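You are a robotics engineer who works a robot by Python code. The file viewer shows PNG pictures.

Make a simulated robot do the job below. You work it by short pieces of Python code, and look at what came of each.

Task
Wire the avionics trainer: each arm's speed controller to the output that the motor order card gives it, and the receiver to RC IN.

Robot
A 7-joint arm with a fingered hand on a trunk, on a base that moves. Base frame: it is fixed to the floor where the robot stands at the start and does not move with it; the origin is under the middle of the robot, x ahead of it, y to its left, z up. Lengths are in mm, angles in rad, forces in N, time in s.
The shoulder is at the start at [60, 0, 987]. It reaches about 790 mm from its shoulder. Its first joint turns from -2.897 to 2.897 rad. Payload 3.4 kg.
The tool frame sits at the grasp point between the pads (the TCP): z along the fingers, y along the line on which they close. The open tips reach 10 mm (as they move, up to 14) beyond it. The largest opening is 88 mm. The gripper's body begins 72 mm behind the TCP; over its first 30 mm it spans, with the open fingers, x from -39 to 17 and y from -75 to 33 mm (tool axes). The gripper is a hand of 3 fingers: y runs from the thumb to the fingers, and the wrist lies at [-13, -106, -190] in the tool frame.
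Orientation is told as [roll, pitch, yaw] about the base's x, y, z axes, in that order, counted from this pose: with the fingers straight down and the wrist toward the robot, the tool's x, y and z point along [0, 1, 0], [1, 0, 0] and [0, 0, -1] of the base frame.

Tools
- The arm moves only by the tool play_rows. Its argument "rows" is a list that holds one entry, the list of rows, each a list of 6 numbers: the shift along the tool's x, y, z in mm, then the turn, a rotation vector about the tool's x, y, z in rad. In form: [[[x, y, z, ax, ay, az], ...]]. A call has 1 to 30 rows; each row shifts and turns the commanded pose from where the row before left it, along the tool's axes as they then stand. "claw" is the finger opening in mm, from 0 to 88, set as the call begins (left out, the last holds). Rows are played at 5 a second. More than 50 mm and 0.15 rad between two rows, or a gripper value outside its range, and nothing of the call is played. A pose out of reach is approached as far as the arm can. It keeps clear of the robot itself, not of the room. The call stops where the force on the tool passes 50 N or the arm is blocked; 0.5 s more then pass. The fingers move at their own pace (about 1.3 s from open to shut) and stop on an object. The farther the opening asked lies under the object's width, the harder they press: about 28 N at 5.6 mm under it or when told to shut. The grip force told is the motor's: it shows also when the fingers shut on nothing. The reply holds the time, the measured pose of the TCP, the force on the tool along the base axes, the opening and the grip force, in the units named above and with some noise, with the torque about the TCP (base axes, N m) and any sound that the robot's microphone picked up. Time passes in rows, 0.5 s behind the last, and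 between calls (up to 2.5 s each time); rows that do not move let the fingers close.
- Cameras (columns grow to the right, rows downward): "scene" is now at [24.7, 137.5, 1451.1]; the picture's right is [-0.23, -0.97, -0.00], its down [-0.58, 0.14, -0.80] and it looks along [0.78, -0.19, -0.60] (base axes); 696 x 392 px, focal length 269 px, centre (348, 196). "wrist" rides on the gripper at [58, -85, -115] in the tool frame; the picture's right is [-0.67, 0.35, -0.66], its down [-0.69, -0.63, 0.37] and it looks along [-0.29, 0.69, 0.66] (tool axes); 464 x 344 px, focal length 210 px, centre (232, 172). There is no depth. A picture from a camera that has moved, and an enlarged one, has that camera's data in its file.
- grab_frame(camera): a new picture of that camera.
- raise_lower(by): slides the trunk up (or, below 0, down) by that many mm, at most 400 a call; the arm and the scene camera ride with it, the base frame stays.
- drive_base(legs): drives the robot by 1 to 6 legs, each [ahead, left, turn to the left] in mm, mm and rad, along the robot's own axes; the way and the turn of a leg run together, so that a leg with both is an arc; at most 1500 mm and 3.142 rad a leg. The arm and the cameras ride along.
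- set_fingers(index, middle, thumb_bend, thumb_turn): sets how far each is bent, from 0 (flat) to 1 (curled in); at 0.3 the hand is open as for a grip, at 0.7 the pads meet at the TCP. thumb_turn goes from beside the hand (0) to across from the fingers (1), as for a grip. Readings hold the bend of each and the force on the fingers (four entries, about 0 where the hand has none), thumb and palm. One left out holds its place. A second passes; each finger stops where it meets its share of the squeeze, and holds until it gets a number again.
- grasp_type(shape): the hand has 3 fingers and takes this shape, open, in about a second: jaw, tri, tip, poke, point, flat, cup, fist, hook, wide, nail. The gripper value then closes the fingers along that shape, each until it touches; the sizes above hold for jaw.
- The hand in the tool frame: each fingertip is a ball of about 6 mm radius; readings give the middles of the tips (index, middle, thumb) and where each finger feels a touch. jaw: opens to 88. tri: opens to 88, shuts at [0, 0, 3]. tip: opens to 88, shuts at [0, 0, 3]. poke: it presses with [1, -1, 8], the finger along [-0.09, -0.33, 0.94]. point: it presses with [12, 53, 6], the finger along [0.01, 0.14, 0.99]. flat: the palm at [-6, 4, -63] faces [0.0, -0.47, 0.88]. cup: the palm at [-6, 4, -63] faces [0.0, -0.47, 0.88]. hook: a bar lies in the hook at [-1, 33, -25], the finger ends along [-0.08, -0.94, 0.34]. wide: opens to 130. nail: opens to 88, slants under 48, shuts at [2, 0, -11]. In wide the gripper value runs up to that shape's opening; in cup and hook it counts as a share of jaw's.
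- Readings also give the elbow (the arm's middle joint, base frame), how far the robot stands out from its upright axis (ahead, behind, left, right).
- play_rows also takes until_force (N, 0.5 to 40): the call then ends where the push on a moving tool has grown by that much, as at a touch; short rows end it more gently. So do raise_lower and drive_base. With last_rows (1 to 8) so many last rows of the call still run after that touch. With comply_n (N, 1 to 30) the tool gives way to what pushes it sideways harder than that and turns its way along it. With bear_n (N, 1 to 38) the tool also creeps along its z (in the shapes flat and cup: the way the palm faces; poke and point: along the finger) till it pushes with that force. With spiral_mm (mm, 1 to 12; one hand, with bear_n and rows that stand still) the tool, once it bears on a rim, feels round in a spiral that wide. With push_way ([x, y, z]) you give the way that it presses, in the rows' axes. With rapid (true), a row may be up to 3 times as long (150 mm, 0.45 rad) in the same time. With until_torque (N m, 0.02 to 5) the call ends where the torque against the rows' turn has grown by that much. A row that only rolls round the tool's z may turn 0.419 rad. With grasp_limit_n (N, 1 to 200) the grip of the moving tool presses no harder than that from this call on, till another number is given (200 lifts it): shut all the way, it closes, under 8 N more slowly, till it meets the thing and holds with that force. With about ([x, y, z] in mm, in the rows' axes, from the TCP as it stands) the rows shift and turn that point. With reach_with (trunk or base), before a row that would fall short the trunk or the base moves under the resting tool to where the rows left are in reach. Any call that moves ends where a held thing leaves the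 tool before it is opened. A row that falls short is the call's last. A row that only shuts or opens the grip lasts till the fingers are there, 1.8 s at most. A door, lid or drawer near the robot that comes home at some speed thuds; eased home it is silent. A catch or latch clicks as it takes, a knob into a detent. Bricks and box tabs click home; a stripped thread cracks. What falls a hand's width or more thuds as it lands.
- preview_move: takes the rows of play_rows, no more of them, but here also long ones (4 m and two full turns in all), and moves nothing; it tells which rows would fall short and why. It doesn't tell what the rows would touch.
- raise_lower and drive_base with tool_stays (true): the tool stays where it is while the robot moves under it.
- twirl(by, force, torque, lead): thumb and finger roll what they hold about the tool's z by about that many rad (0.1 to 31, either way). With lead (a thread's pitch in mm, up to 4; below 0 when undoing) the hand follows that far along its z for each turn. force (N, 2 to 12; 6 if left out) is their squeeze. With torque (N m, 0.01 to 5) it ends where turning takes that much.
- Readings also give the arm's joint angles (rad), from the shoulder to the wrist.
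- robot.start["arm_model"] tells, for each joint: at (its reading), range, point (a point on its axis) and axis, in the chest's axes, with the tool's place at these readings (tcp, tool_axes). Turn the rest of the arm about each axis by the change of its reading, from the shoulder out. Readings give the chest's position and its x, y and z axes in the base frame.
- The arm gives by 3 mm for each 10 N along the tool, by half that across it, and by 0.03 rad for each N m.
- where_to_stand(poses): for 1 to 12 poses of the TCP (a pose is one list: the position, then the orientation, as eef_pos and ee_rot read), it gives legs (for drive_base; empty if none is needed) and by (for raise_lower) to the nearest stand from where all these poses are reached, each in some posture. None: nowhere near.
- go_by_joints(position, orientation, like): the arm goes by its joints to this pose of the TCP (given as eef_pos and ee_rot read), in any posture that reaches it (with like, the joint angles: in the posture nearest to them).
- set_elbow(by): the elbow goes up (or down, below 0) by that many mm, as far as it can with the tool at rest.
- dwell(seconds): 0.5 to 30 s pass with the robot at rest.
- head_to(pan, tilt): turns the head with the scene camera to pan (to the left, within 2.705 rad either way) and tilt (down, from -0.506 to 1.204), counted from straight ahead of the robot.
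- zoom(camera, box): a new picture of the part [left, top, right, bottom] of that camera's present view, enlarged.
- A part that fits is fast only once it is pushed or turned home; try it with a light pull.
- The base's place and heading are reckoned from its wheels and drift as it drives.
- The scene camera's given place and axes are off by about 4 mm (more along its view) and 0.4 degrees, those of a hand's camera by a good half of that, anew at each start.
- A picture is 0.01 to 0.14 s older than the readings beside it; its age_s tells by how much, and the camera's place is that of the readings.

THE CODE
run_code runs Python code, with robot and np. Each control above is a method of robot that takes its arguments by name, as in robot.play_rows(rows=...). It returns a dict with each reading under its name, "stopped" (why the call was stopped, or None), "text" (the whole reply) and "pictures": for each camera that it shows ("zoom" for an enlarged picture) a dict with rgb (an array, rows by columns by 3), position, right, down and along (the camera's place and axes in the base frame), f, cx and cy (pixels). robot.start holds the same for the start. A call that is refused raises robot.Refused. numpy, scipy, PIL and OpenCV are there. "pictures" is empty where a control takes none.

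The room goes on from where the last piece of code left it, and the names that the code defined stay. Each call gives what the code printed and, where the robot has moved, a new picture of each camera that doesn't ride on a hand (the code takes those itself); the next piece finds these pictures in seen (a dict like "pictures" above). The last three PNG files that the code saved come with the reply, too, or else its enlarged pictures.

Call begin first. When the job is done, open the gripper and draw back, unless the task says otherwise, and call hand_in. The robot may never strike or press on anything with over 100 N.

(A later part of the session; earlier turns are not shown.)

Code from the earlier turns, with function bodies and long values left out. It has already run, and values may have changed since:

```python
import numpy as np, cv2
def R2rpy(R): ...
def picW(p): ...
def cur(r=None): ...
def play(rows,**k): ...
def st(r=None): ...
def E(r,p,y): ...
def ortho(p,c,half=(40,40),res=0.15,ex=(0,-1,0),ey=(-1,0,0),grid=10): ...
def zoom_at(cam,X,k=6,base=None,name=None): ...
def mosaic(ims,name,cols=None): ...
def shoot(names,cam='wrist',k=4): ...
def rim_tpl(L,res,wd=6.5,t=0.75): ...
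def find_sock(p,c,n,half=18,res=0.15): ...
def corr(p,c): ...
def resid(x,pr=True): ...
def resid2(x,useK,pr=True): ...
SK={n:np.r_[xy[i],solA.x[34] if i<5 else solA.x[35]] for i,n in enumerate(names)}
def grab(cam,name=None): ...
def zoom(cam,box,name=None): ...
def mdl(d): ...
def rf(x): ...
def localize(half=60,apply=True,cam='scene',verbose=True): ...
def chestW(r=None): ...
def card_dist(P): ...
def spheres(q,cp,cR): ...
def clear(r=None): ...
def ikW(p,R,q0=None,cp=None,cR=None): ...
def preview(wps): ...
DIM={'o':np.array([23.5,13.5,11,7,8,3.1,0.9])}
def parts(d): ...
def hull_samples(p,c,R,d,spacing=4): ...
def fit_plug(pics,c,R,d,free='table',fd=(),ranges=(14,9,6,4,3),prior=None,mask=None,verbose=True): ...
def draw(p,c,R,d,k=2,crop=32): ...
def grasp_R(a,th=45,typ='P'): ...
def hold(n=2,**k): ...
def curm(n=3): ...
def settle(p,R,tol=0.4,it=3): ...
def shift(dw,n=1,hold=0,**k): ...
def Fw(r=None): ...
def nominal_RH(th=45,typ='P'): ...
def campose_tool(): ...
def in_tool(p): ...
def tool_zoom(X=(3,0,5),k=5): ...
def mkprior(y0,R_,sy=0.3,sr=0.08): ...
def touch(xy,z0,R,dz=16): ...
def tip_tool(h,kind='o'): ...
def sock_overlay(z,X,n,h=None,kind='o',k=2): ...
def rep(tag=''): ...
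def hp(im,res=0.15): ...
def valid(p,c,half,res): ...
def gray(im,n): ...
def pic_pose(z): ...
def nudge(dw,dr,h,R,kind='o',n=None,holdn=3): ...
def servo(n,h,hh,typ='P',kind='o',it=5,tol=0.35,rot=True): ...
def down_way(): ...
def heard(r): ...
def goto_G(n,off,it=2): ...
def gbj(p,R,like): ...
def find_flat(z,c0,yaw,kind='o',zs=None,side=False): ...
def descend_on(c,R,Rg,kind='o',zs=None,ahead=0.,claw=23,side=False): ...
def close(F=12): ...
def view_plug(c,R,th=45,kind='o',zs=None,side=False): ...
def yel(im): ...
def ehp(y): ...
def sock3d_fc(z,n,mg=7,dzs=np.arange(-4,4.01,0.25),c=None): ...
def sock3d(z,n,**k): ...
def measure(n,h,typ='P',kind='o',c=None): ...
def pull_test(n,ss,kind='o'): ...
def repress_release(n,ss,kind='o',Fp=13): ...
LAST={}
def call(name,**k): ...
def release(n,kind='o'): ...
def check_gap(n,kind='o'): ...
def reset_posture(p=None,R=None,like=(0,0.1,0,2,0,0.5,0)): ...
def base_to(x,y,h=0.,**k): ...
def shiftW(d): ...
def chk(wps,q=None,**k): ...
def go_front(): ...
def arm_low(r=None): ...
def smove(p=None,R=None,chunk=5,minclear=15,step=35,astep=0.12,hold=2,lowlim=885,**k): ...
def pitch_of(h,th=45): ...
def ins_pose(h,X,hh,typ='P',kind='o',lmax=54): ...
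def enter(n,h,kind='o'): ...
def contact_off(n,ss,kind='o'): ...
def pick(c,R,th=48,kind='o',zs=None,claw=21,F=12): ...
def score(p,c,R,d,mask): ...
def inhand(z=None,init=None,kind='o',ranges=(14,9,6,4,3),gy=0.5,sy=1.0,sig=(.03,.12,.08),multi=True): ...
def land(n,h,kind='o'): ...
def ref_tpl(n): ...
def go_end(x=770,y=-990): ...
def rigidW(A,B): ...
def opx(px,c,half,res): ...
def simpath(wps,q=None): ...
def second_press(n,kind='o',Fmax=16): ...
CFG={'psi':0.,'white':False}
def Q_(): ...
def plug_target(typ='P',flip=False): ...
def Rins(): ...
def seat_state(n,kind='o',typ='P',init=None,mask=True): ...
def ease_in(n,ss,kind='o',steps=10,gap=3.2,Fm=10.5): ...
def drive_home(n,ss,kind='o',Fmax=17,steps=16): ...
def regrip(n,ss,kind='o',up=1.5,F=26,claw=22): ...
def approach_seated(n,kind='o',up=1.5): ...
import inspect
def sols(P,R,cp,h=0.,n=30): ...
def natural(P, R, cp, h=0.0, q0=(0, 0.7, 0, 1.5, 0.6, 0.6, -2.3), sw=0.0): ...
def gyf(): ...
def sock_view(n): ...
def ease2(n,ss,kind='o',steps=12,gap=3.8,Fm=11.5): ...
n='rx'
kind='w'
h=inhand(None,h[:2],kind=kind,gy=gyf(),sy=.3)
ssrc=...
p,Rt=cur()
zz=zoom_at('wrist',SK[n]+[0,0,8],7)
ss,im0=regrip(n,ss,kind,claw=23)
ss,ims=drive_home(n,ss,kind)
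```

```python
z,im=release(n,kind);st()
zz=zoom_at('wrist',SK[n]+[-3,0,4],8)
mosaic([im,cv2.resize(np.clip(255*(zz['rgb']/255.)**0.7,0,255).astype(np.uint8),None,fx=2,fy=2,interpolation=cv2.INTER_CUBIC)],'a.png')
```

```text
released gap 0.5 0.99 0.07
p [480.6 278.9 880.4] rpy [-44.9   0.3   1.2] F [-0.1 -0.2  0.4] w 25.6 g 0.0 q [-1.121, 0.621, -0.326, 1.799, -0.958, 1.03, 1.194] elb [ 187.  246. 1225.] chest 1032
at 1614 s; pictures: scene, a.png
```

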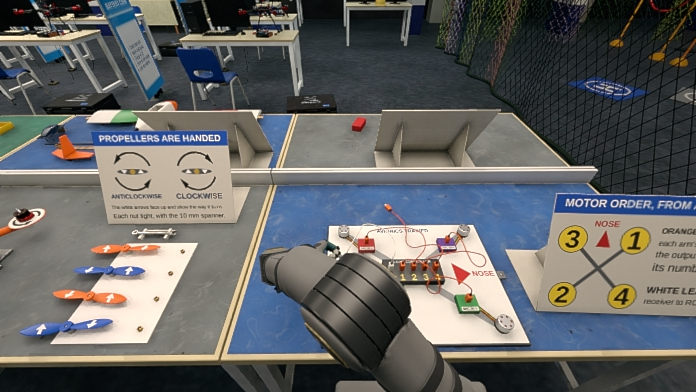

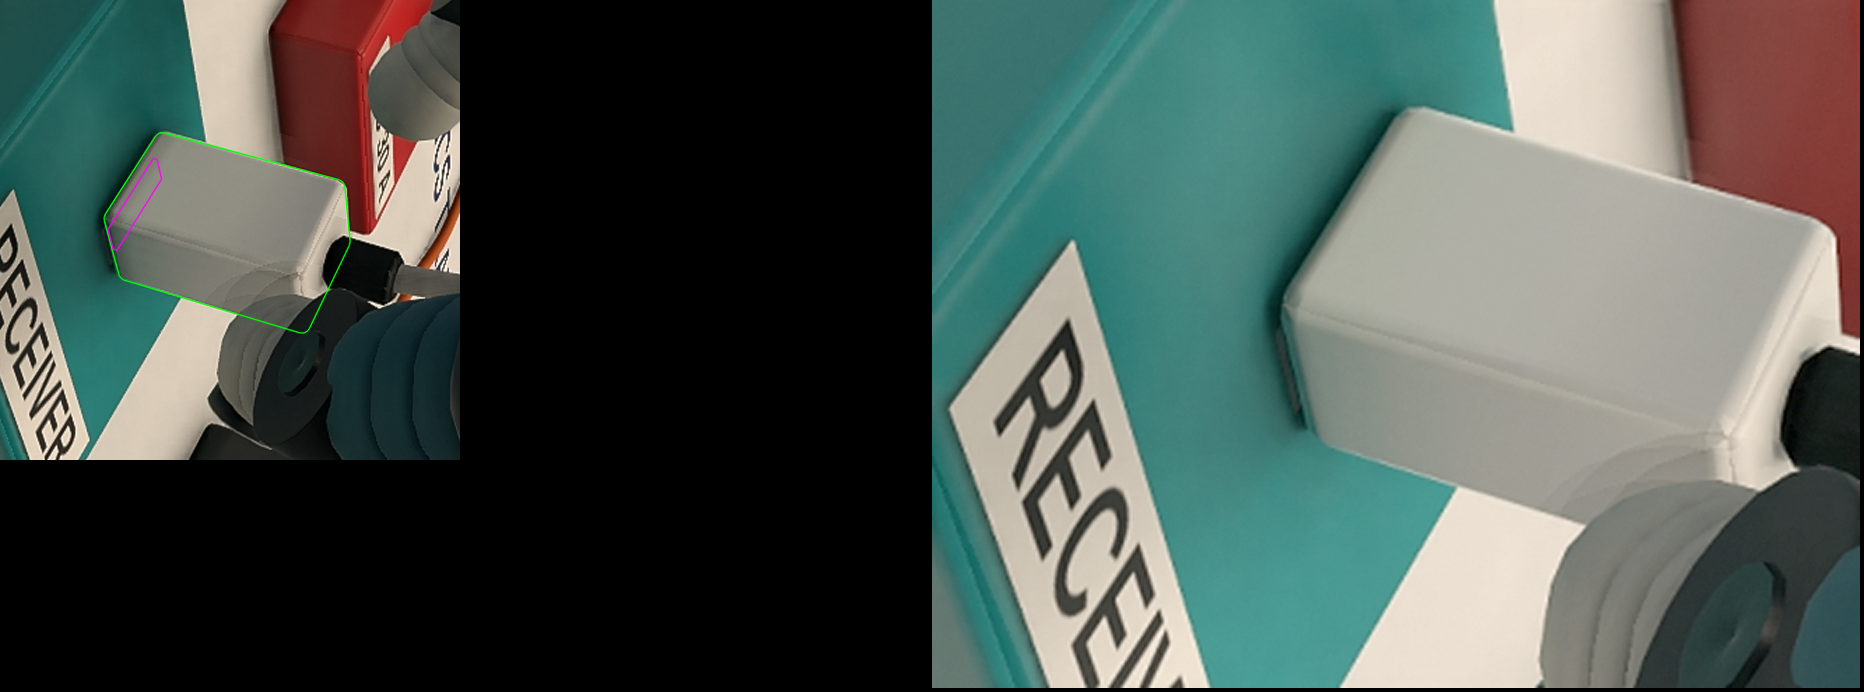

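```python
i1,i2=second_press(n,kind,Fmax=18);st()
zz=zoom_at('wrist',SK[n]+[-3,0,4],8)
mosaic([i1,cv2.resize(np.clip(255*(zz['rgb']/255.)**0.7,0,255).astype(np.uint8),None,fx=2,fy=2,interpolation=cv2.INTER_CUBIC)],'a.png')
```

```text
gap 0.7 c-X [-0.5  1.2 12.3] tilt [-4.2 -1.5  0.4] G-X [-1.2  0.6 13. ] s 0.99 q 0.06 F [-0.2 -0.5 -0.3] g 0.1
  gap 0.4 c-X [-0.3  0.8 12.1] tilt [-3.5 -0.7  1.1] G-X [ 0.4 -0.8 12.9] s 0.98 q 0.06 F [ 0.2 -0.  -0.2] g 0.0
  gap 0.1 c-X [ 0.6  0.2 11.7] tilt [-0.3  2.2 -0.2] G-X [-0.  -0.8 12.9] s 0.98 q 0.06 F [-0.9 -0.  -0. ] g 26.0
  gap 0.6 c-X [ 0.3  0.9 12.3] tilt [-2.7  0.8  0.2] G-X [-0.2 -0.2 12.5] s 0.99 q 0.06 F [-2.3 -0.2  2.3] g 25.9
  gap 0.7 c-X [ 0.2  0.9 12.4] tilt [-2.9  0.1  0.2] G-X [-0.4 -0.1 12.1] s 0.99 q 0.04 F [-0.7 -0.7  5.3] g 26.1
  gap 0.8 c-X [ 0.4  0.8 12.5] tilt [-2.1  1.2  0.7] G-X [-0.2 -0.  12.1] s 0.99 q 0.05 F [-2.  -0.4  6.8] g 25.9
  gap 0.4 c-X [ 0.8  0.4 12.1] tilt [-0.4  3.   0.9] G-X [-0.3  0.  11.3] s 0.98 q 0.04 F [-1.2 -0.5 10.4] g 25.9
  gap 0.5 c-X [ 0.5  0.3 12.1] tilt [-0.6  1.4  0.7] G-X [-0.5 -0.3 11.4] s 0.98 q 0.04 F [-0.4  0.4 12.3] g 26.0
  gap -0.0 c-X [ 0.6  0.1 11.6] tilt [0.8 2.2 1.2] G-X [-0.7  0.  10.7] s 0.98 q 0.05 F [-0.9 -0.5 16.2] g 25.8
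  gap -0.0 c-X [ 0.7 -0.3 11.6] tilt [2.3 2.7 0.7] G-X [-0.8  0.2  9.2] s 0.98 q 0.02 F [-0.5  0.7 17.3] g 26.0
  gap -0.3 c-X [ 0.7 -0.3 11.4] tilt [2.4 2.8 0.2] G-X [-1.1  0.8  8.1] s 0.98 q 0.04 F [-0.9  1.4 17.5] g 26.1
  gap -0.3 c-X [ 0.3  0.1 11.4] tilt [0.  0.8 0. ] G-X [-1.1  0.7  7.9] s 0.98 q 0.03 F [-0.4  2.  19.2] g 26.4
released gap 0.1 0.98 0.06
p [476.6 281.3 879.5] rpy [-45.1  -0.1   1.1] F [ 0.1 -0.6 -0.6] w 25.0 g 0.0 q [-1.129, 0.627, -0.325, 1.803, -0.962, 1.035, 1.211] elb [ 187.  250. 1224.] chest 1033
at 1636 s; pictures: scene, a.png
```

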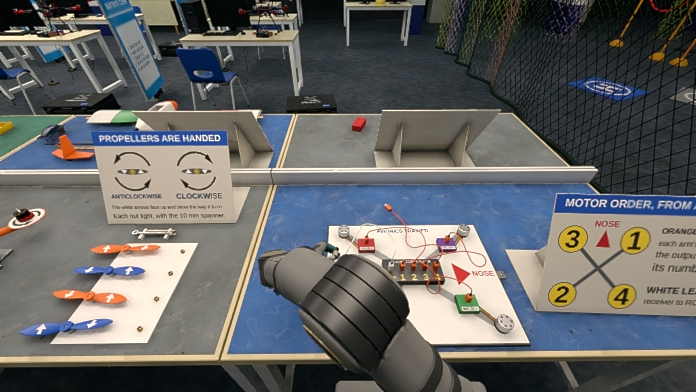

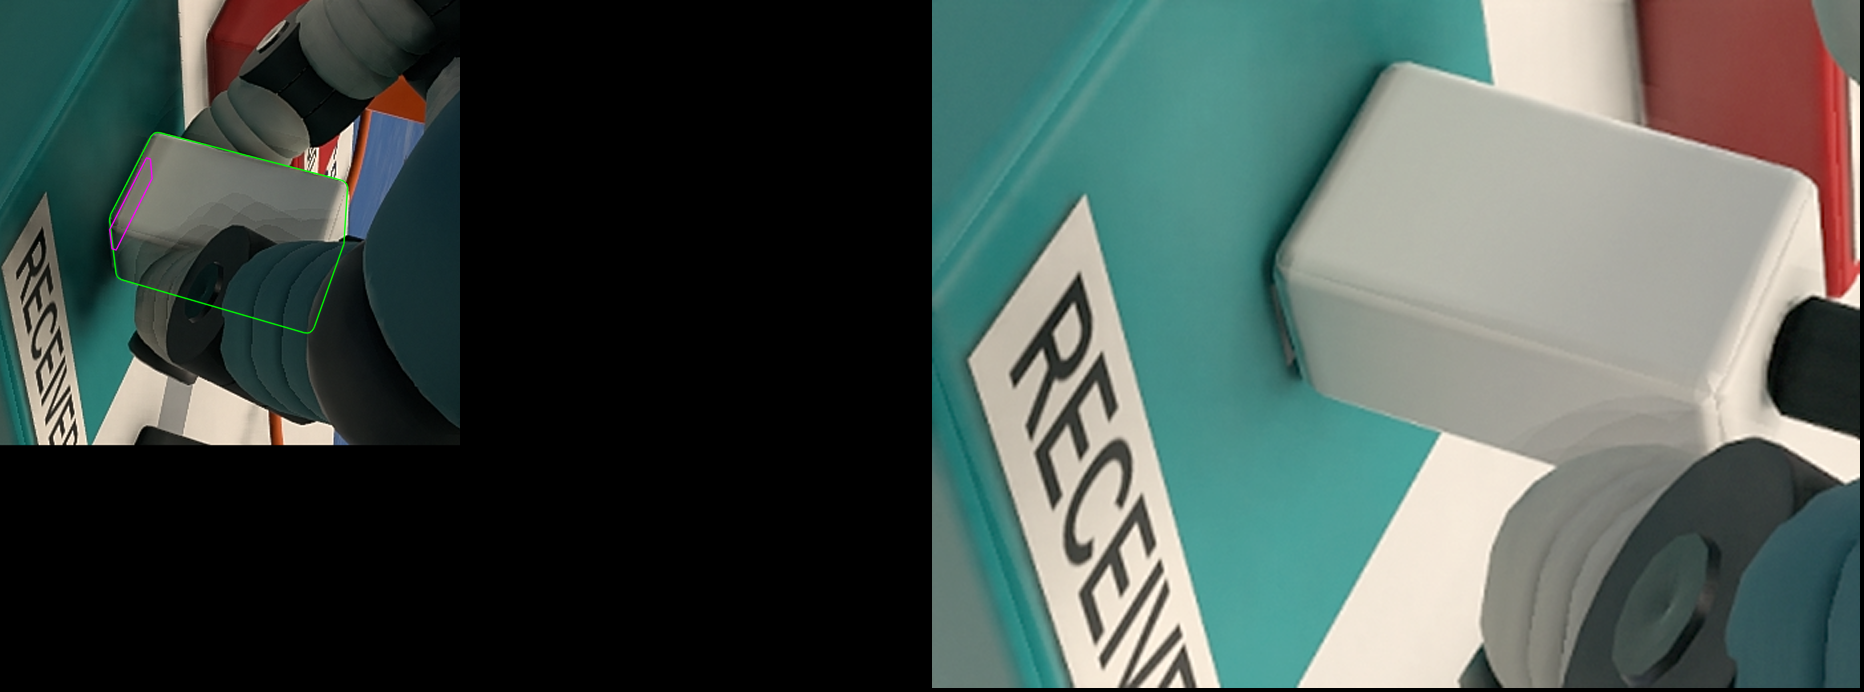

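```python
p,Rt=cur();shift(-Rt[:,2]*45,n=4,hold=2);wr=grab('wrist');st()
p,Rt=cur();smove(p+[-10,10,120],Rt);st()
smove([500,200,1150],E(-10,-10,0));smove([500,-60,1170],E(0,-20,-10));st()
call('head_to',pan=0.0,tilt=0.8)
sc=grab('scene');z1=zoom_at('scene',[560,100,860],2.6,sc)
mosaic([cv2.resize(z1['rgb'],None,fx=2,fy=2,interpolation=cv2.INTER_CUBIC)],'a.png');mosaic([wr['rgb']],'b.png')
```

```text
p [475.  312.8 908.7] rpy [-45.1  -0.1   1.1] F [-0.5  0.3  0.1] w 25.0 g 0.0 q [-1.141, 0.62, -0.293, 1.679, -0.908, 1.147, 1.115] elb [ 183.  250. 1225.] chest 1033
p [ 465.8  322.8 1029.2] rpy [-44.9  -0.1   1.4] F [ 0.3 -1.  -0.4] w 25.0 g 0.1 q [-1.161, 0.421, -0.279, 1.548, -0.878, 1.372, 0.873] elb [ 165.  215. 1255.] chest 1033
p [ 498.2  -63.  1170. ] rpy [  0.2 -19.9 -10.2] F [ 0.6 -1.   0.7] w 25.0 g 0.1 q [-0.906, -0.689, -0.925, 1.897, -0.812, 0.723, 0.33] elb [  29.  -41. 1248.] chest 1033
at 1645 s; pictures: scene, a.png, b.png
```

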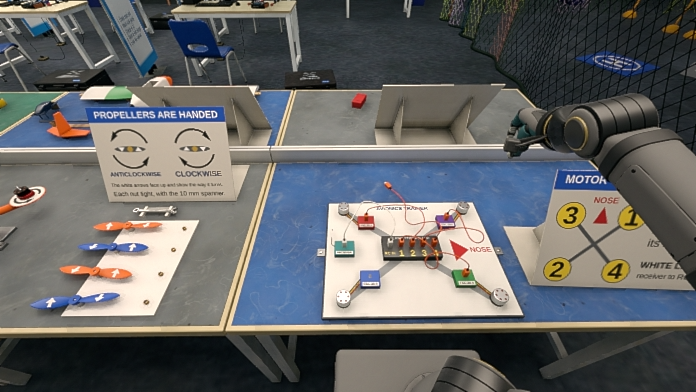

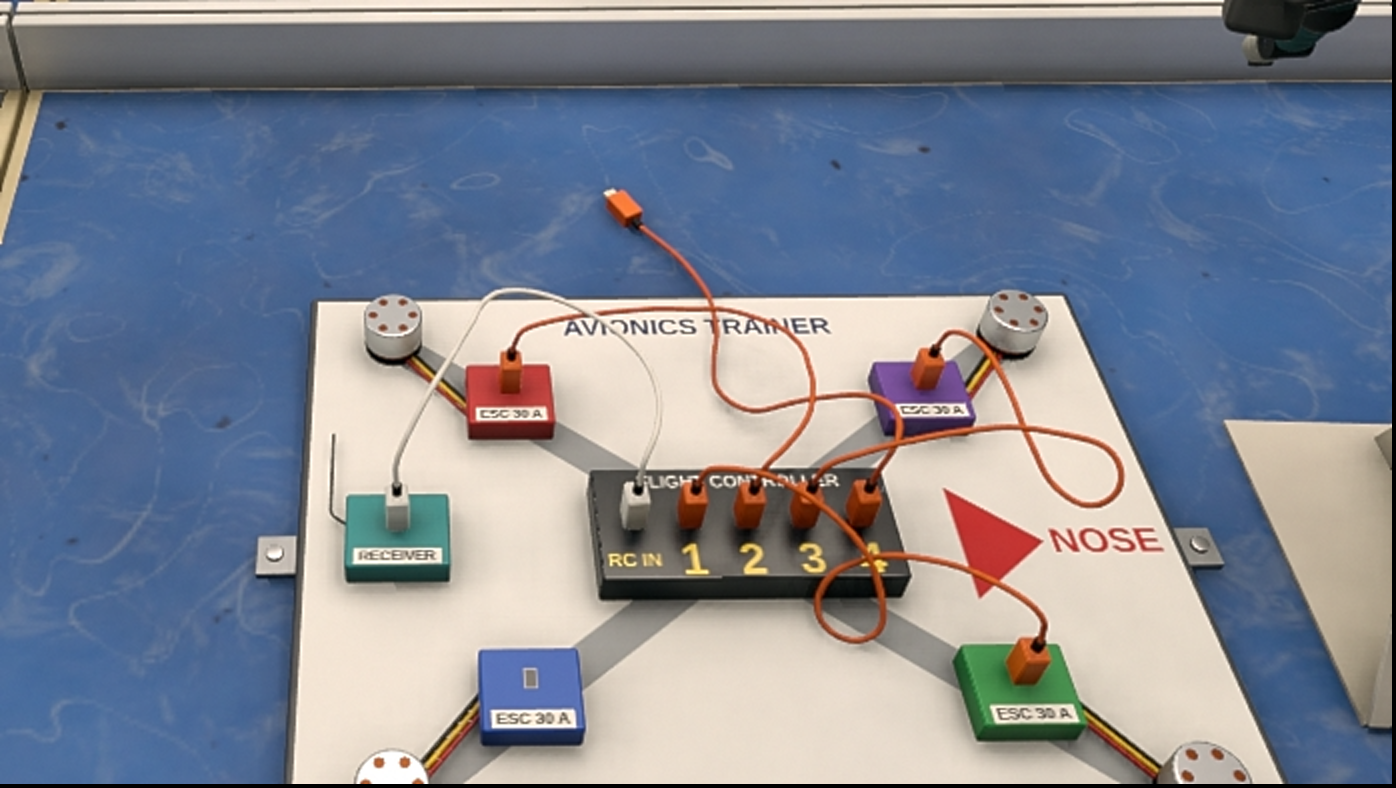

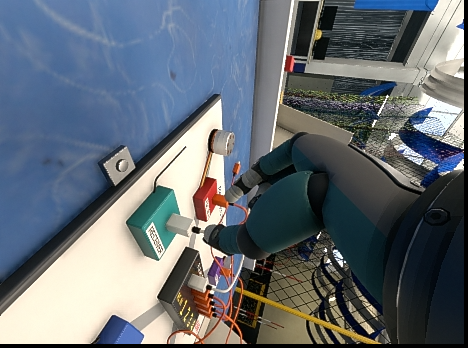

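```python
reset_posture([520,40,1200],E(0,-20,0))
base_to(-5,95);localize(40);st()
sc=grab('scene');zz=zoom_at('scene',[744,118,828],12,sc);CFG['white']=False
c,R=find_flat(zz,[744,118],np.radians(29),'o')
Rg=grasp_R(R[:,0],48);print(np.degrees(R2rpy(Rg)).round())
simpath([([620,100,1090],E(20,-5,-35)),([680,85,980],E(42,0,-55)),(c-Rg[:,2]*65+[0,0,40],Rg),(c,Rg),([740,60,885],Rg),([745,-70,890],Rg),([640,0,1060],E(30,0,-45)),([520,70,1110],E(5,0,-20)),([420,160,1050],E(-25,0,-5)),([387,202,960],E(-45,0,1)),([387,202,864],E(-52,0,1))])
mosaic([draw(zz,c,R,DIM['o'])],'a.png')
```

```text
p [ 520.9   41.  1199.9] rpy [  0.1 -20.2  -0.1] F [ 1.1 -0.2  0.7] w 25.0 g 0.0 q [0.045, -0.307, -0.157, 1.822, 0.225, 0.653, -0.325] elb [  53.   90. 1289.] chest 1032
base [  -5.   94. 1033.] 0.001
loc n 16 / 16 rot -0.0005 shift at FC [-0.2 -0.2] rms 0.29
p [ 474.1   41.6 1200.6] rpy [  0.1 -20.2  -0.2] F [ 0.4  0.6 -0.4] w 25.0 g 0.2 q [0.044, -0.309, -0.159, 1.822, 0.225, 0.653, -0.323] elb [   8.   93. 1290.] chest 1032
fit n 110 med 0.08 inl 1.0
plug [743.3 120.3 828. ] yaw 29.0
[ 48.   0. -61.]
   True [ 0.03  0.3   0.08  1.43 -0.34  0.65  0.94]
   True [-0.22  0.57 -0.29  1.54 -0.45  0.16  1.67]
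   True [-0.53  0.88 -0.68  1.51 -0.29 -0.04  1.97]
   True [-0.49  1.24 -0.7   1.16 -0.18 -0.    2.07]
   True [-0.28  1.02 -0.51  1.25 -0.34 -0.01  1.92]
   True [ 0.3   1.04  0.04  1.05 -0.61  0.04  1.66]
   True [ 0.69  0.48  0.66  1.4  -0.53  0.57  1.08]
   True [ 0.94  0.06  0.93  1.63 -0.23  0.85  0.45]
   True [ 0.81 -0.39  1.1   2.04 -0.33  0.83  0.46]
   True [ 1.06 -0.66  1.67  2.17 -0.44  0.77  0.7 ]
   True [ 1.29 -0.96  2.01  2.14 -0.35  0.65  0.86]
at 1649 s; pictures: scene, a.png
```

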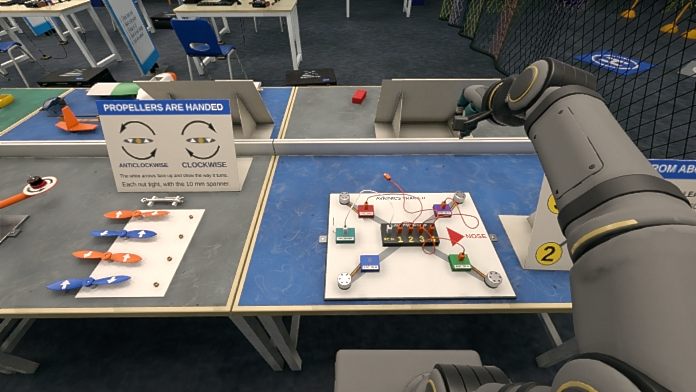

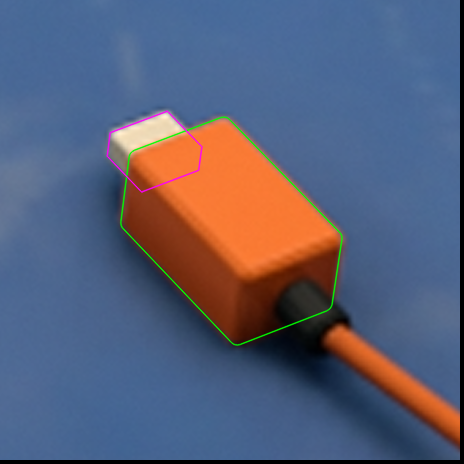

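```python
kind='o'
smove([620,100,1090],E(20,-5,-35));smove([680,85,980],E(42,0,-55));st()
h,ims=pick(c,R,48,'o',claw=21)
print(pitch_of(h),gyf());mosaic(ims,'a.png')
sc=grab('scene');mosaic([zoom_at('scene',[560,140,880],3.5,sc)['rgb']],'b.png')
```

```text
p [679.6  87.  981.4] rpy [ 42.2   0.1 -54.9] F [ 0.4 -0.1 -0.1] w 24.9 g 0.1 q [-0.232, 0.565, -0.305, 1.541, -0.426, 0.157, 1.66] elb [ 219.  125. 1234.] chest 1033
p [702.9  97.  911.9] rpy [ 48.    0.4 -61.1] F [ 0.4 -0.1 -0.7] w 20.5 g 0.0 q [-0.517, 0.871, -0.663, 1.501, -0.265, -0.033, 1.932] elb [ 252.  185. 1180.] chest 1033
fit n 119 med 0.06 inl 1.0
plug [745.4 120.9 828. ] yaw 28.8
down F [0.5 0.3 1.8] [0.1, 0.0, 0.0, 0.0, 1.7, 0.0] z 829.5 aim 830.3
STOPPED play_rows stopped in row 2: the held thing left the tool; the commanded pose is 
grasp in plug [ 1.8 -1.3 -1.5] plug [743.6 122.6 829.6] q 0.03 yaw err -1.3
STOPPED play_rows stopped in row 1: the held thing left the tool; the commanded pose is 
closed 9.2 [10.9, 0.1, 0.1, 0.0, 12.7, 0.1]
p [743.6 120.5 853.4] rpy [ 48.2   0.1 -61.1] F [-0.1  0.6  0.2] w 8.0 g 5.5 q [-0.48, 1.168, -0.674, 1.189, -0.126, 0.024, 1.953] elb [ 286.  192. 1112.] chest 1033
inhand c [-1.  -0.1  1.2] grasp in plug [ 1.6 -0.7 -0.1] rot [1.  2.6 3.4] score [(0.058, -0.1), (0.059, -0.1), (0.059, -0.1), (0.059, -0.1)] g 5.5
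2.614932752233731 -0.04999999999999982
at 1670 s; pictures: scene, a.png, b.png
```

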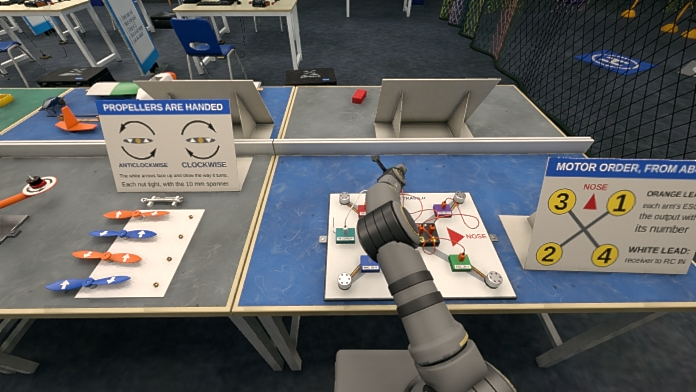

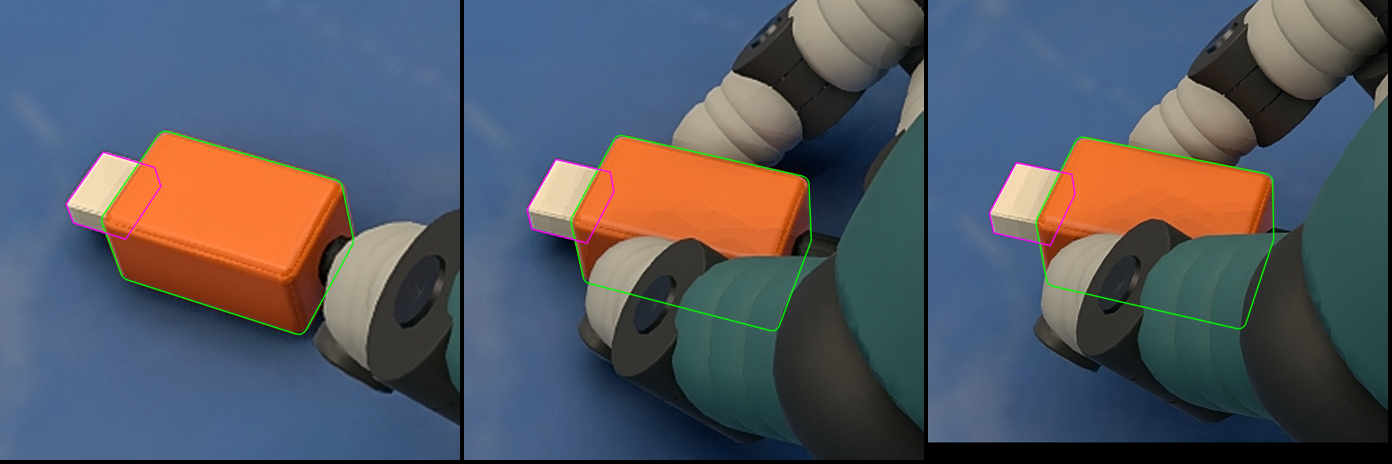

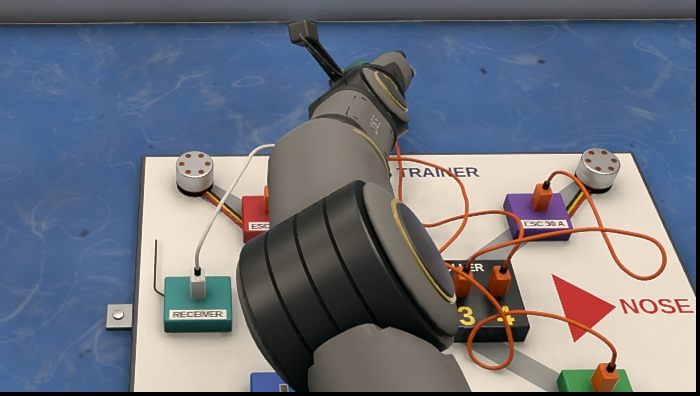

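```python
Rg=cur()[1]
smove([745,80,880],Rg,step=15,hold=0);smove([750,0,888],E(48,0,-68),step=15,hold=0);smove([745,-70,895],E(48,0,-75),step=15);st();print(clear())
h=inhand(None,h[:2],kind='o',gy=gyf(),sy=.4);print(pitch_of(h))
sc=grab('scene');mosaic([cv2.resize(zoom_at('scene',[600,60,880],3.2,sc)['rgb'],None,fx=2,fy=2,interpolation=cv2.INTER_CUBIC)],'a.png')
```

```text
p [744.7 -71.9 894.4] rpy [ 48.    0.1 -75.2] F [ 0.2  0.  -0.6] w 8.0 g 6.1 q [-0.091, 1.1, -0.541, 1.063, -0.145, 0.134, 1.806] elb [ 301.   97. 1126.] chest 1033
(139, 18)
inhand c [-1.  -0.2  1.2] grasp in plug [ 1.6 -0.2 -0.2] rot [1.1 2.  3.1] score [(0.058, -0.2), (0.058, -0.1), (0.058, -0.1), (0.059, -0.1)] g 6.1
1.9870908747355736
at 1675 s; pictures: scene, a.png
```

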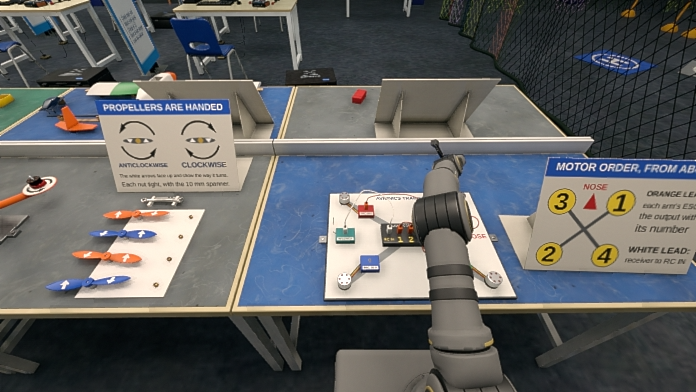

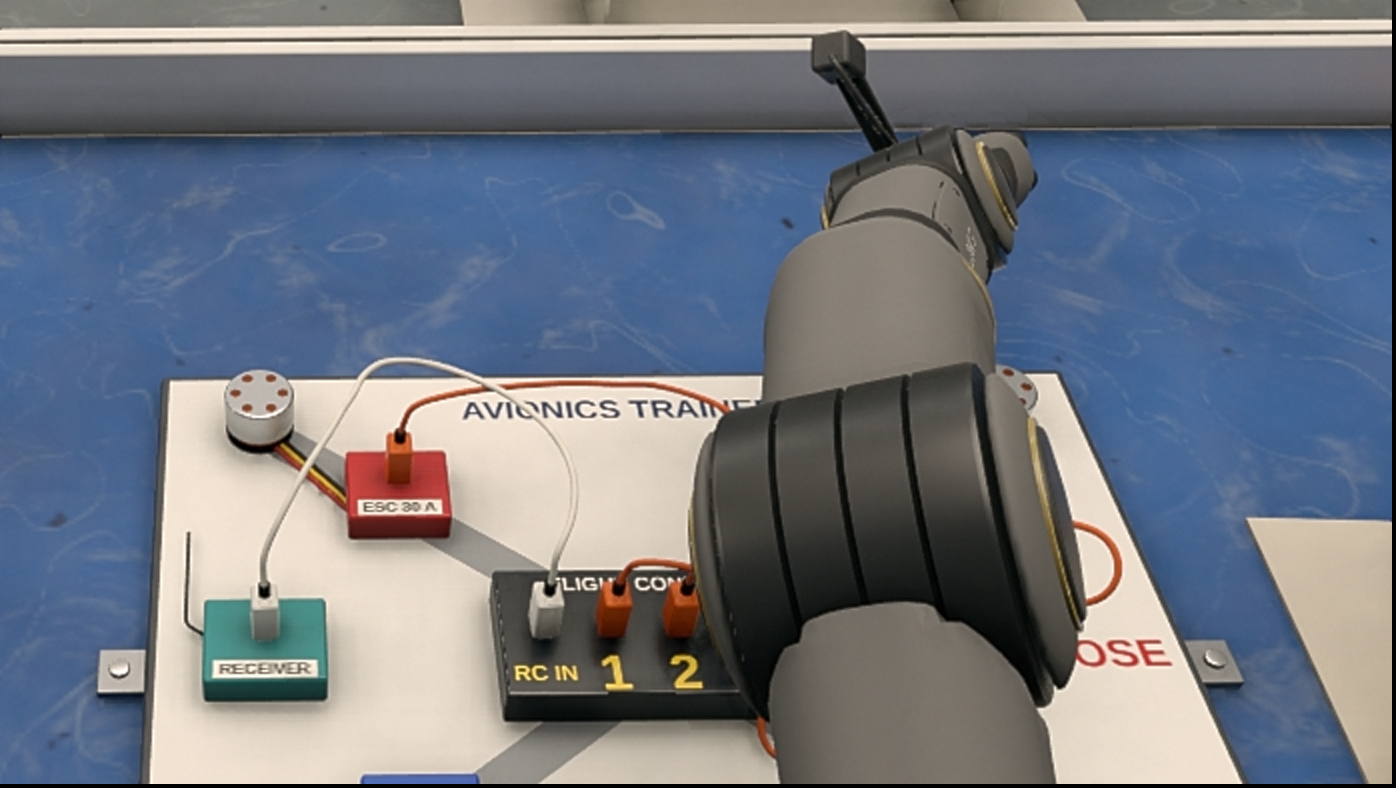

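```python
for P,Rr in [([712,-70,995],E(48,0,-65)),([640,-50,1085],E(45,0,-45)),([545,-5,1125],E(30,0,-25))]:
    smove(P,Rr,hold=0,step=18,astep=0.09);st()
hold(3)
h=inhand(None,h[:2],kind='o',gy=gyf(),sy=.4);print(pitch_of(h))
sc=grab('scene');mosaic([cv2.resize(zoom_at('scene',[540,60,930],3,sc)['rgb'],None,fx=2,fy=2,interpolation=cv2.INTER_CUBIC)],'a.png');mosaic([cv2.resize(grab('wrist')['rgb'],None,fx=2,fy=2,interpolation=cv2.INTER_CUBIC)],'b.png')
```

```text
p [709.6 -70.  992.8] rpy [ 48.   -0.2 -65.2] F [-0.3 -0.2  0.3] w 8.5 g 5.2 q [0.197, 0.707, -0.108, 1.295, -0.253, 0.141, 1.424] elb [ 248.   54. 1207.] chest 1033
p [ 642.9  -49.  1086.6] rpy [ 44.8   0.1 -44.8] F [-0.1 -0.5 -0.4] w 8.6 g 5.1 q [0.976, 0.531, 0.82, 1.414, -0.147, 0.408, 0.74] elb [ 162.  -17. 1248.] chest 1034
p [ 542.    -5.6 1125.8] rpy [ 30.1   0.  -25.1] F [ 1.   0.2 -0.9] w 8.6 g 5.1 q [1.477, 0.311, 1.281, 1.569, 0.056, 0.738, 0.265] elb [  94.   11. 1278.] chest 1034
inhand c [-1.1 -0.2  1.7] grasp in plug [ 1.4 -0.4  0.1] rot [ 0.3 -4.8  1.5] score [(0.048, -0.2), (0.049, -0.1), (0.049, -0.2), (0.049, -0.2)] g 5.6
-4.845749167898352
at 1685 s; pictures: scene, a.png, b.png
```

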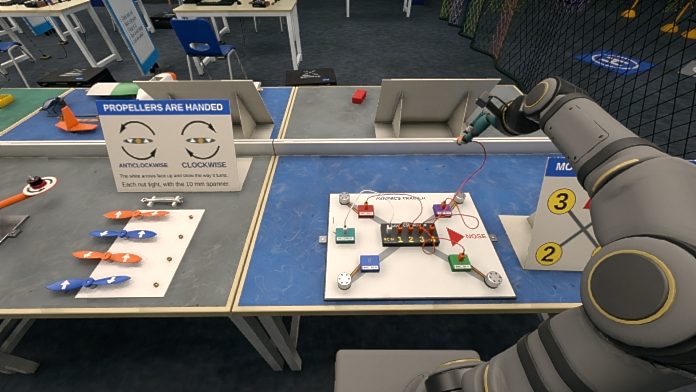

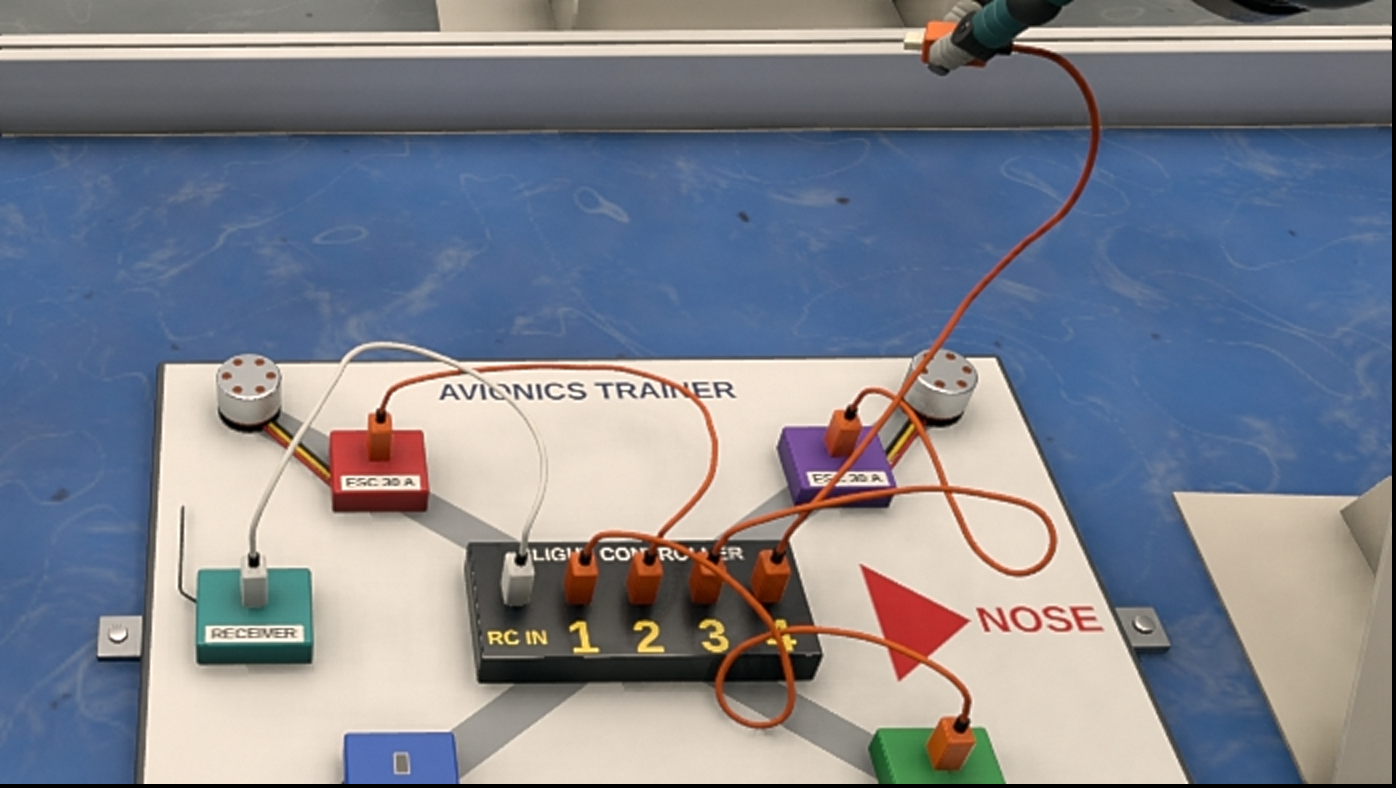

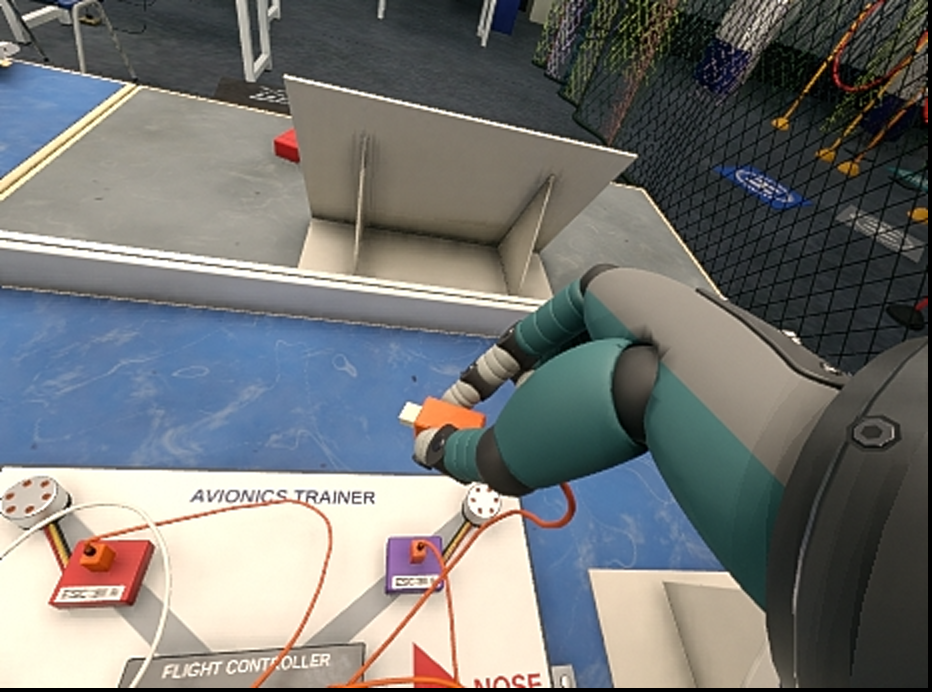

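```python
wps=[([480,65,1085],E(25,0,-18)),([420,145,1025],E(10,0,-8)),([394,192,970],E(-18,0,0)),([387,202,930],E(-45,0,1))]
simpath(wps)
for P,Rr in wps:
    smove(P,Rr,hold=0,step=18,astep=0.09);st()
hold(3)
h=inhand(None,h[:2],kind='o',gy=gyf(),sy=.4);print(pitch_of(h))
sc=grab('scene');mosaic([zoom_at('scene',[450,130,900],2.6,sc)['rgb'],grab('wrist')['rgb'],draw(in_tool(h[2]),h[0],h[1],DIM['o'])],'a.png',2)
```

```text
True [2.26 0.3  2.14 1.97 0.02 0.62 0.26]
   True [ 2.31  0.4   2.52  2.26 -0.52  0.59  0.71]
   True [ 1.92  0.19  2.52  2.3  -1.02  0.83  1.14]
   True [ 1.75 -0.26  2.52  2.2  -1.04  1.01  1.21]
p [ 479.9   64.  1084.6] rpy [ 25.2  -0.2 -17.9] F [-0.4 -0.7  0.4] w 8.2 g 5.6 q [2.22, 0.307, 2.11, 1.962, 0.003, 0.613, 0.272] elb [  42.   26. 1288.] chest 1034
p [ 420.9  145.9 1026. ] rpy [10.  -0.2 -8.1] F [-0.3 -0.1 -0.5] w 8.2 g 5.6 q [2.201, 0.426, 2.431, 2.25, -0.6, 0.613, 0.77] elb [  22.   12. 1283.] chest 1033
p [393.5 191.5 968. ] rpy [-18.2   0.2   0.2] F [-0.   0.2  0.1] w 8.0 g 5.4 q [1.761, 0.213, 2.365, 2.299, -1.047, 0.855, 1.147] elb [  71.   60. 1291.] chest 1033
p [386.1 203.  930.2] rpy [-45.    0.1   1. ] F [-0.2  0.3 -0.9] w 8.0 g 5.6 q [1.464, -0.346, 2.201, 2.192, -0.927, 0.923, 1.134] elb [  71.  203. 1273.] chest 1034
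inhand c [-1.2 -0.   2.2] grasp in plug [ 1.1 -0.3  0.4] rot [-0.3 -9.4  2.4] score [(0.097, -0.0), (0.099, 0.0), (0.099, 0.0), (0.099, 0.0)] g 5.3
-9.411241345066463
at 1697 s; pictures: scene, a.png
```

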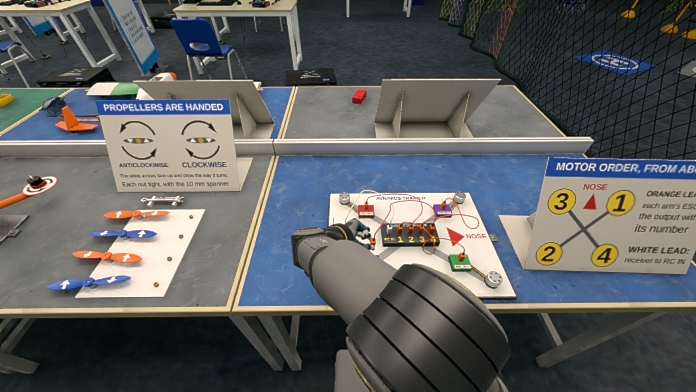

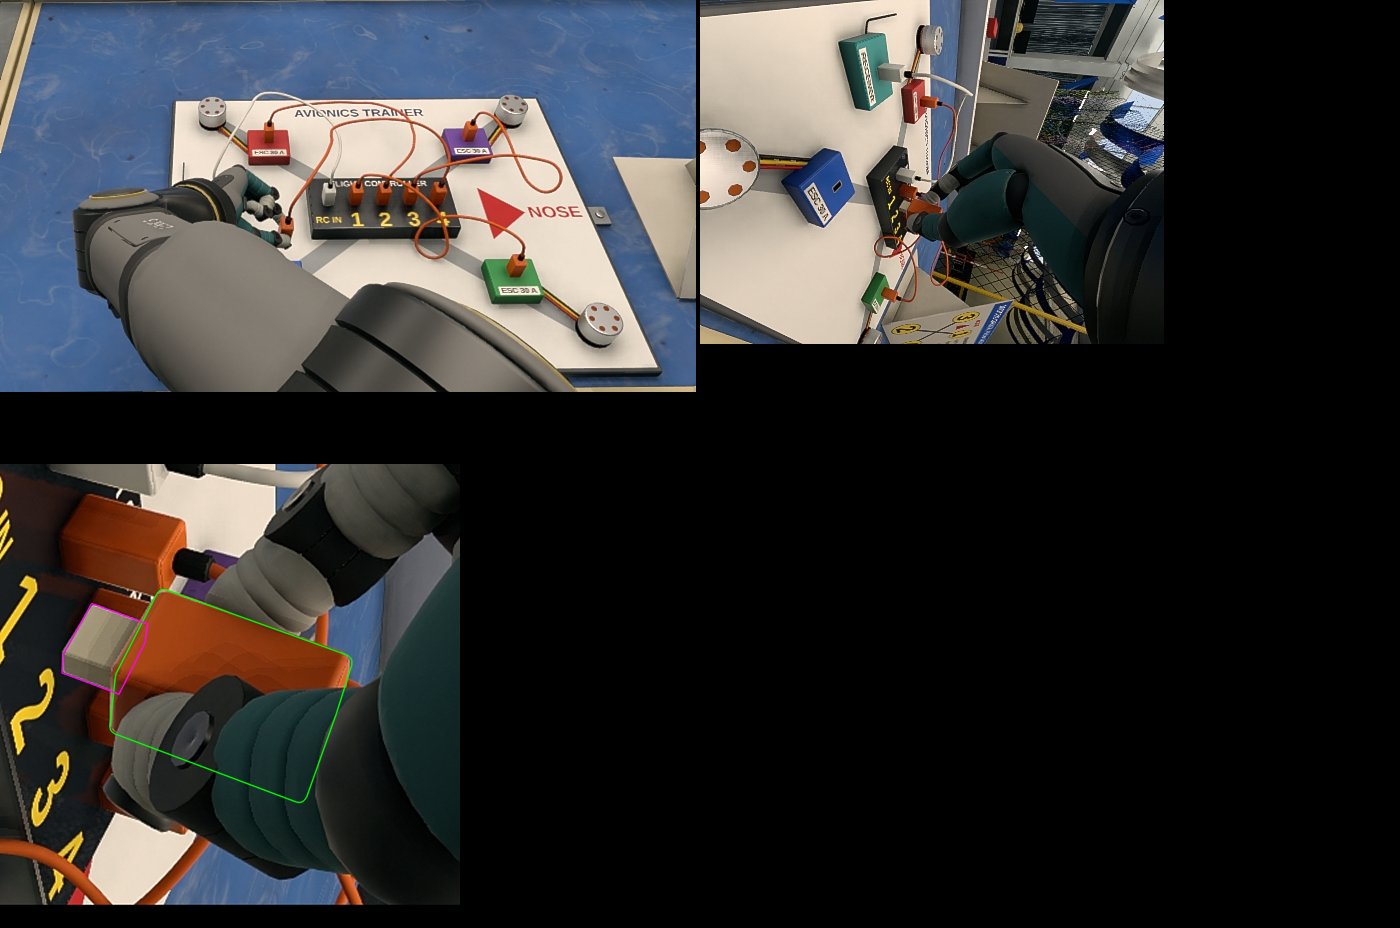

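```python
n='blu';kind='o'
P,Rr=ins_pose(h,SK[n],32,kind=kind);smove(P,Rr,step=15,astep=0.06);st()
h=inhand(None,h[:2],kind=kind,gy=gyf(),sy=.3)
P,Rr=ins_pose(h,SK[n],14,kind=kind);smove(P,Rr,step=10,astep=0.06,hold=3);st()
h=inhand(None,h[:2],kind=kind,gy=gyf(),sy=.3);print(gyf())
e,er,s,z,X,p,R=measure(n,h,'P',kind)
mosaic([sock_overlay(z,X,n,h,kind),draw(in_tool(h[2]),h[0],h[1],DIM[kind])],'a.png')
```

```text
lean limited 54.4 -> 54.0
p [389.4 203.  902.2] rpy [-53.8  -2.5   1.2] F [-0.3 -0.1 -0.1] w 8.0 g 5.2 q [1.436, -0.628, 2.203, 2.152, -0.841, 0.878, 1.161] elb [  61.  267. 1233.] chest 1033
inhand c [-1.1 -0.2  1.9] grasp in plug [ 1.2 -0.5  0.1] rot [-0.3 -9.7  2.5] score [(0.113, -0.2), (0.114, -0.2), (0.114, -0.2), (0.115, -0.2)] g 5.2
lean limited 54.8 -> 54.0
p [386.4 202.9 881.9] rpy [-53.8  -2.4   1.2] F [ 1.1  1.  -1.1] w 8.0 g 5.2 q [1.45, -0.693, 2.232, 2.15, -0.815, 0.84, 1.196] elb [  60.  279. 1221.] chest 1033
inhand c [-1.2  0.1  2.3] grasp in plug [ 1.1 -0.2  0.5] rot [-1.1 -9.   2. ] score [(0.121, 0.1), (0.122, 0.1), (0.122, 0.0), (0.122, 0.1)] g 5.2
0.20000000000000018
  e [-0.89  0.24 14.19] rot [ 0.1 -0.3  0.7] s 0.83 sock-map [ 0.5  1.6 -0.9]
at 1700 s; pictures: scene, a.png
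```

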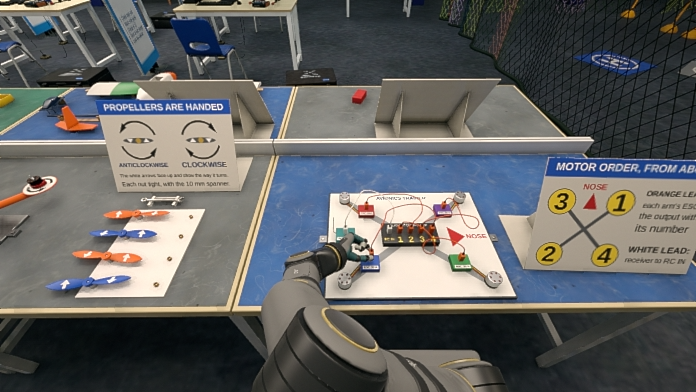

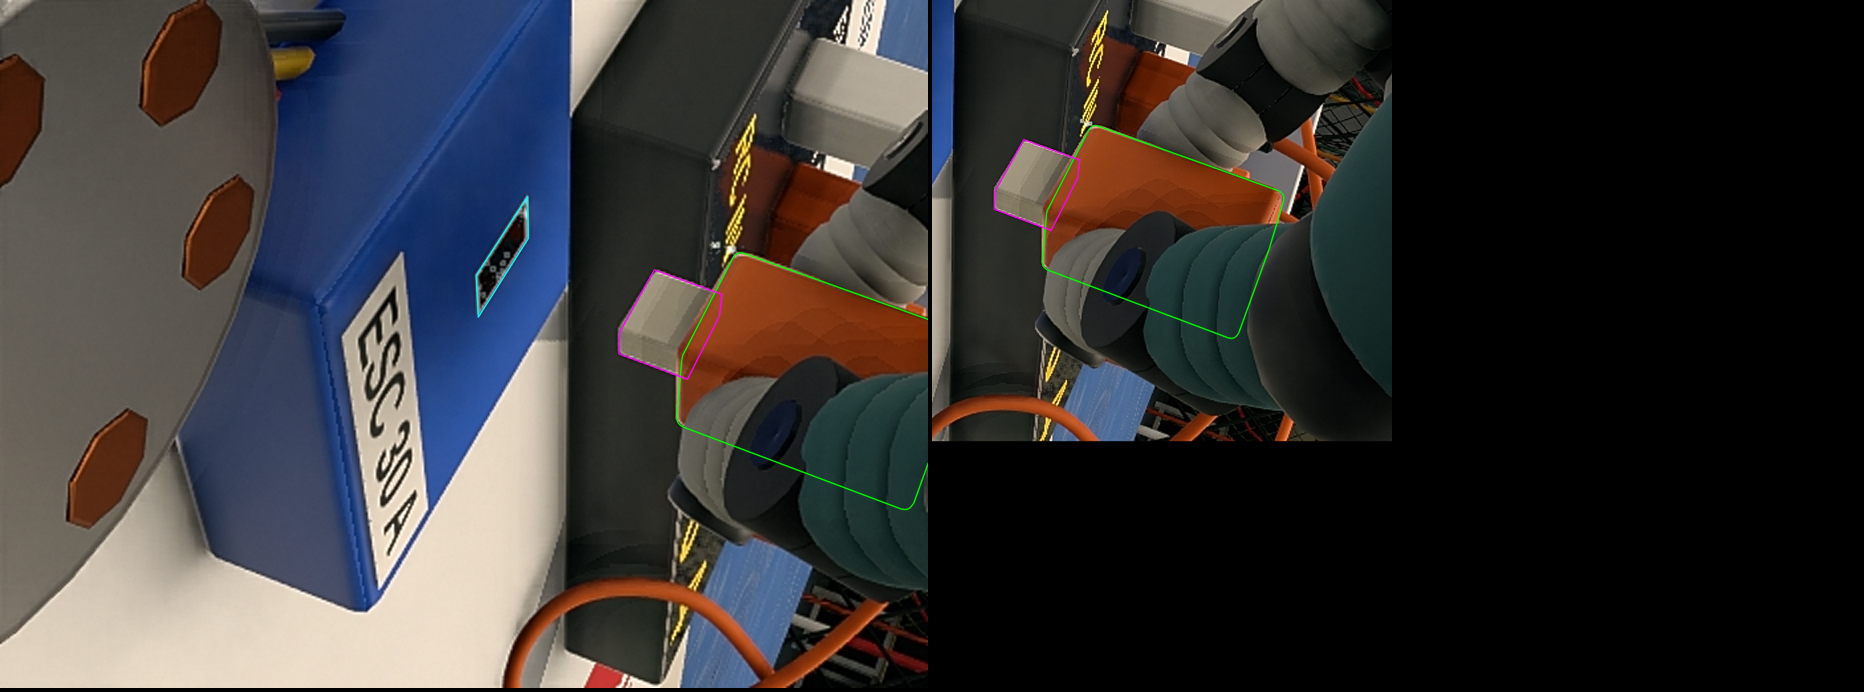

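```python
P,Rr=ins_pose(h,SK[n]+[0.8,1.2,0],11,kind=kind,lmax=51);smove(P,Rr,step=6,astep=0.03,hold=3);st()
h=inhand(None,h[:2],kind=kind,gy=gyf(),sy=.3)
e,z,X=servo(n,h,5,kind=kind,it=4,rot=False);st()
h=inhand(None,h[:2],kind=kind,gy=gyf(),sy=.3);print(gyf())
e,er,s,z,X,p,R=measure(n,h,'P',kind)
mosaic([sock_overlay(z,X,n,h,kind),draw(in_tool(h[2]),h[0],h[1],DIM[kind])],'a.png')
```

```text
lean limited 54.0 -> 51.0
p [389.5 206.  881.8] rpy [-51.1  -2.1   0.4] F [-0.2 -0.5  0.6] w 8.0 g 5.7 q [1.464, -0.672, 2.231, 2.145, -0.798, 0.82, 1.19] elb [  64.  275. 1221.] chest 1033
inhand c [-1.2  0.1  2.3] grasp in plug [ 1.1 -0.2  0.6] rot [-1.2 -9.2  2. ] score [(0.14, 0.1), (0.141, 0.1), (0.141, 0.1), (0.142, 0.0)] g 5.7
  e [ 0.52  3.96 12.64] rot [2.9 0.2 0.1] s 0.86 sock-map [0.4 0.6 0. ]
  e [-0.56 -0.78  4.47] rot [2.9 0.1 0.1] s 0.81 sock-map [-0.4  0.3 -0.4]
  e [-0.14 -0.54  5.26] rot [2.9 0.2 0.1] s 0.76 sock-map [0.6 1.  0.6]
  e [0.53 0.15 4.85] rot [2.8 0.1 0.1] s 0.78 sock-map [ 0.2 -0.1 -0. ]
p [388.4 202.3 873.4] rpy [-51.2  -2.1   0.3] F [ 0.  -0.2 -0.6] w 8.0 g 5.4 q [1.47, -0.696, 2.234, 2.154, -0.796, 0.796, 1.208] elb [  65.  278. 1218.] chest 1033
inhand c [-1.2 -0.1  2.1] grasp in plug [ 1.2 -0.3  0.4] rot [-0.8 -8.6  1.5] score [(0.133, -0.1), (0.134, -0.1), (0.135, -0.1), (0.135, -0.1)] g 5.4
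0.20000000000000018
  e [0.55 0.22 4.97] rot [ 2.3 -0.5 -0.2] s 0.78 sock-map [ 0.2 -0.1 -0. ]
at 1704 s; pictures: scene, a.png
```

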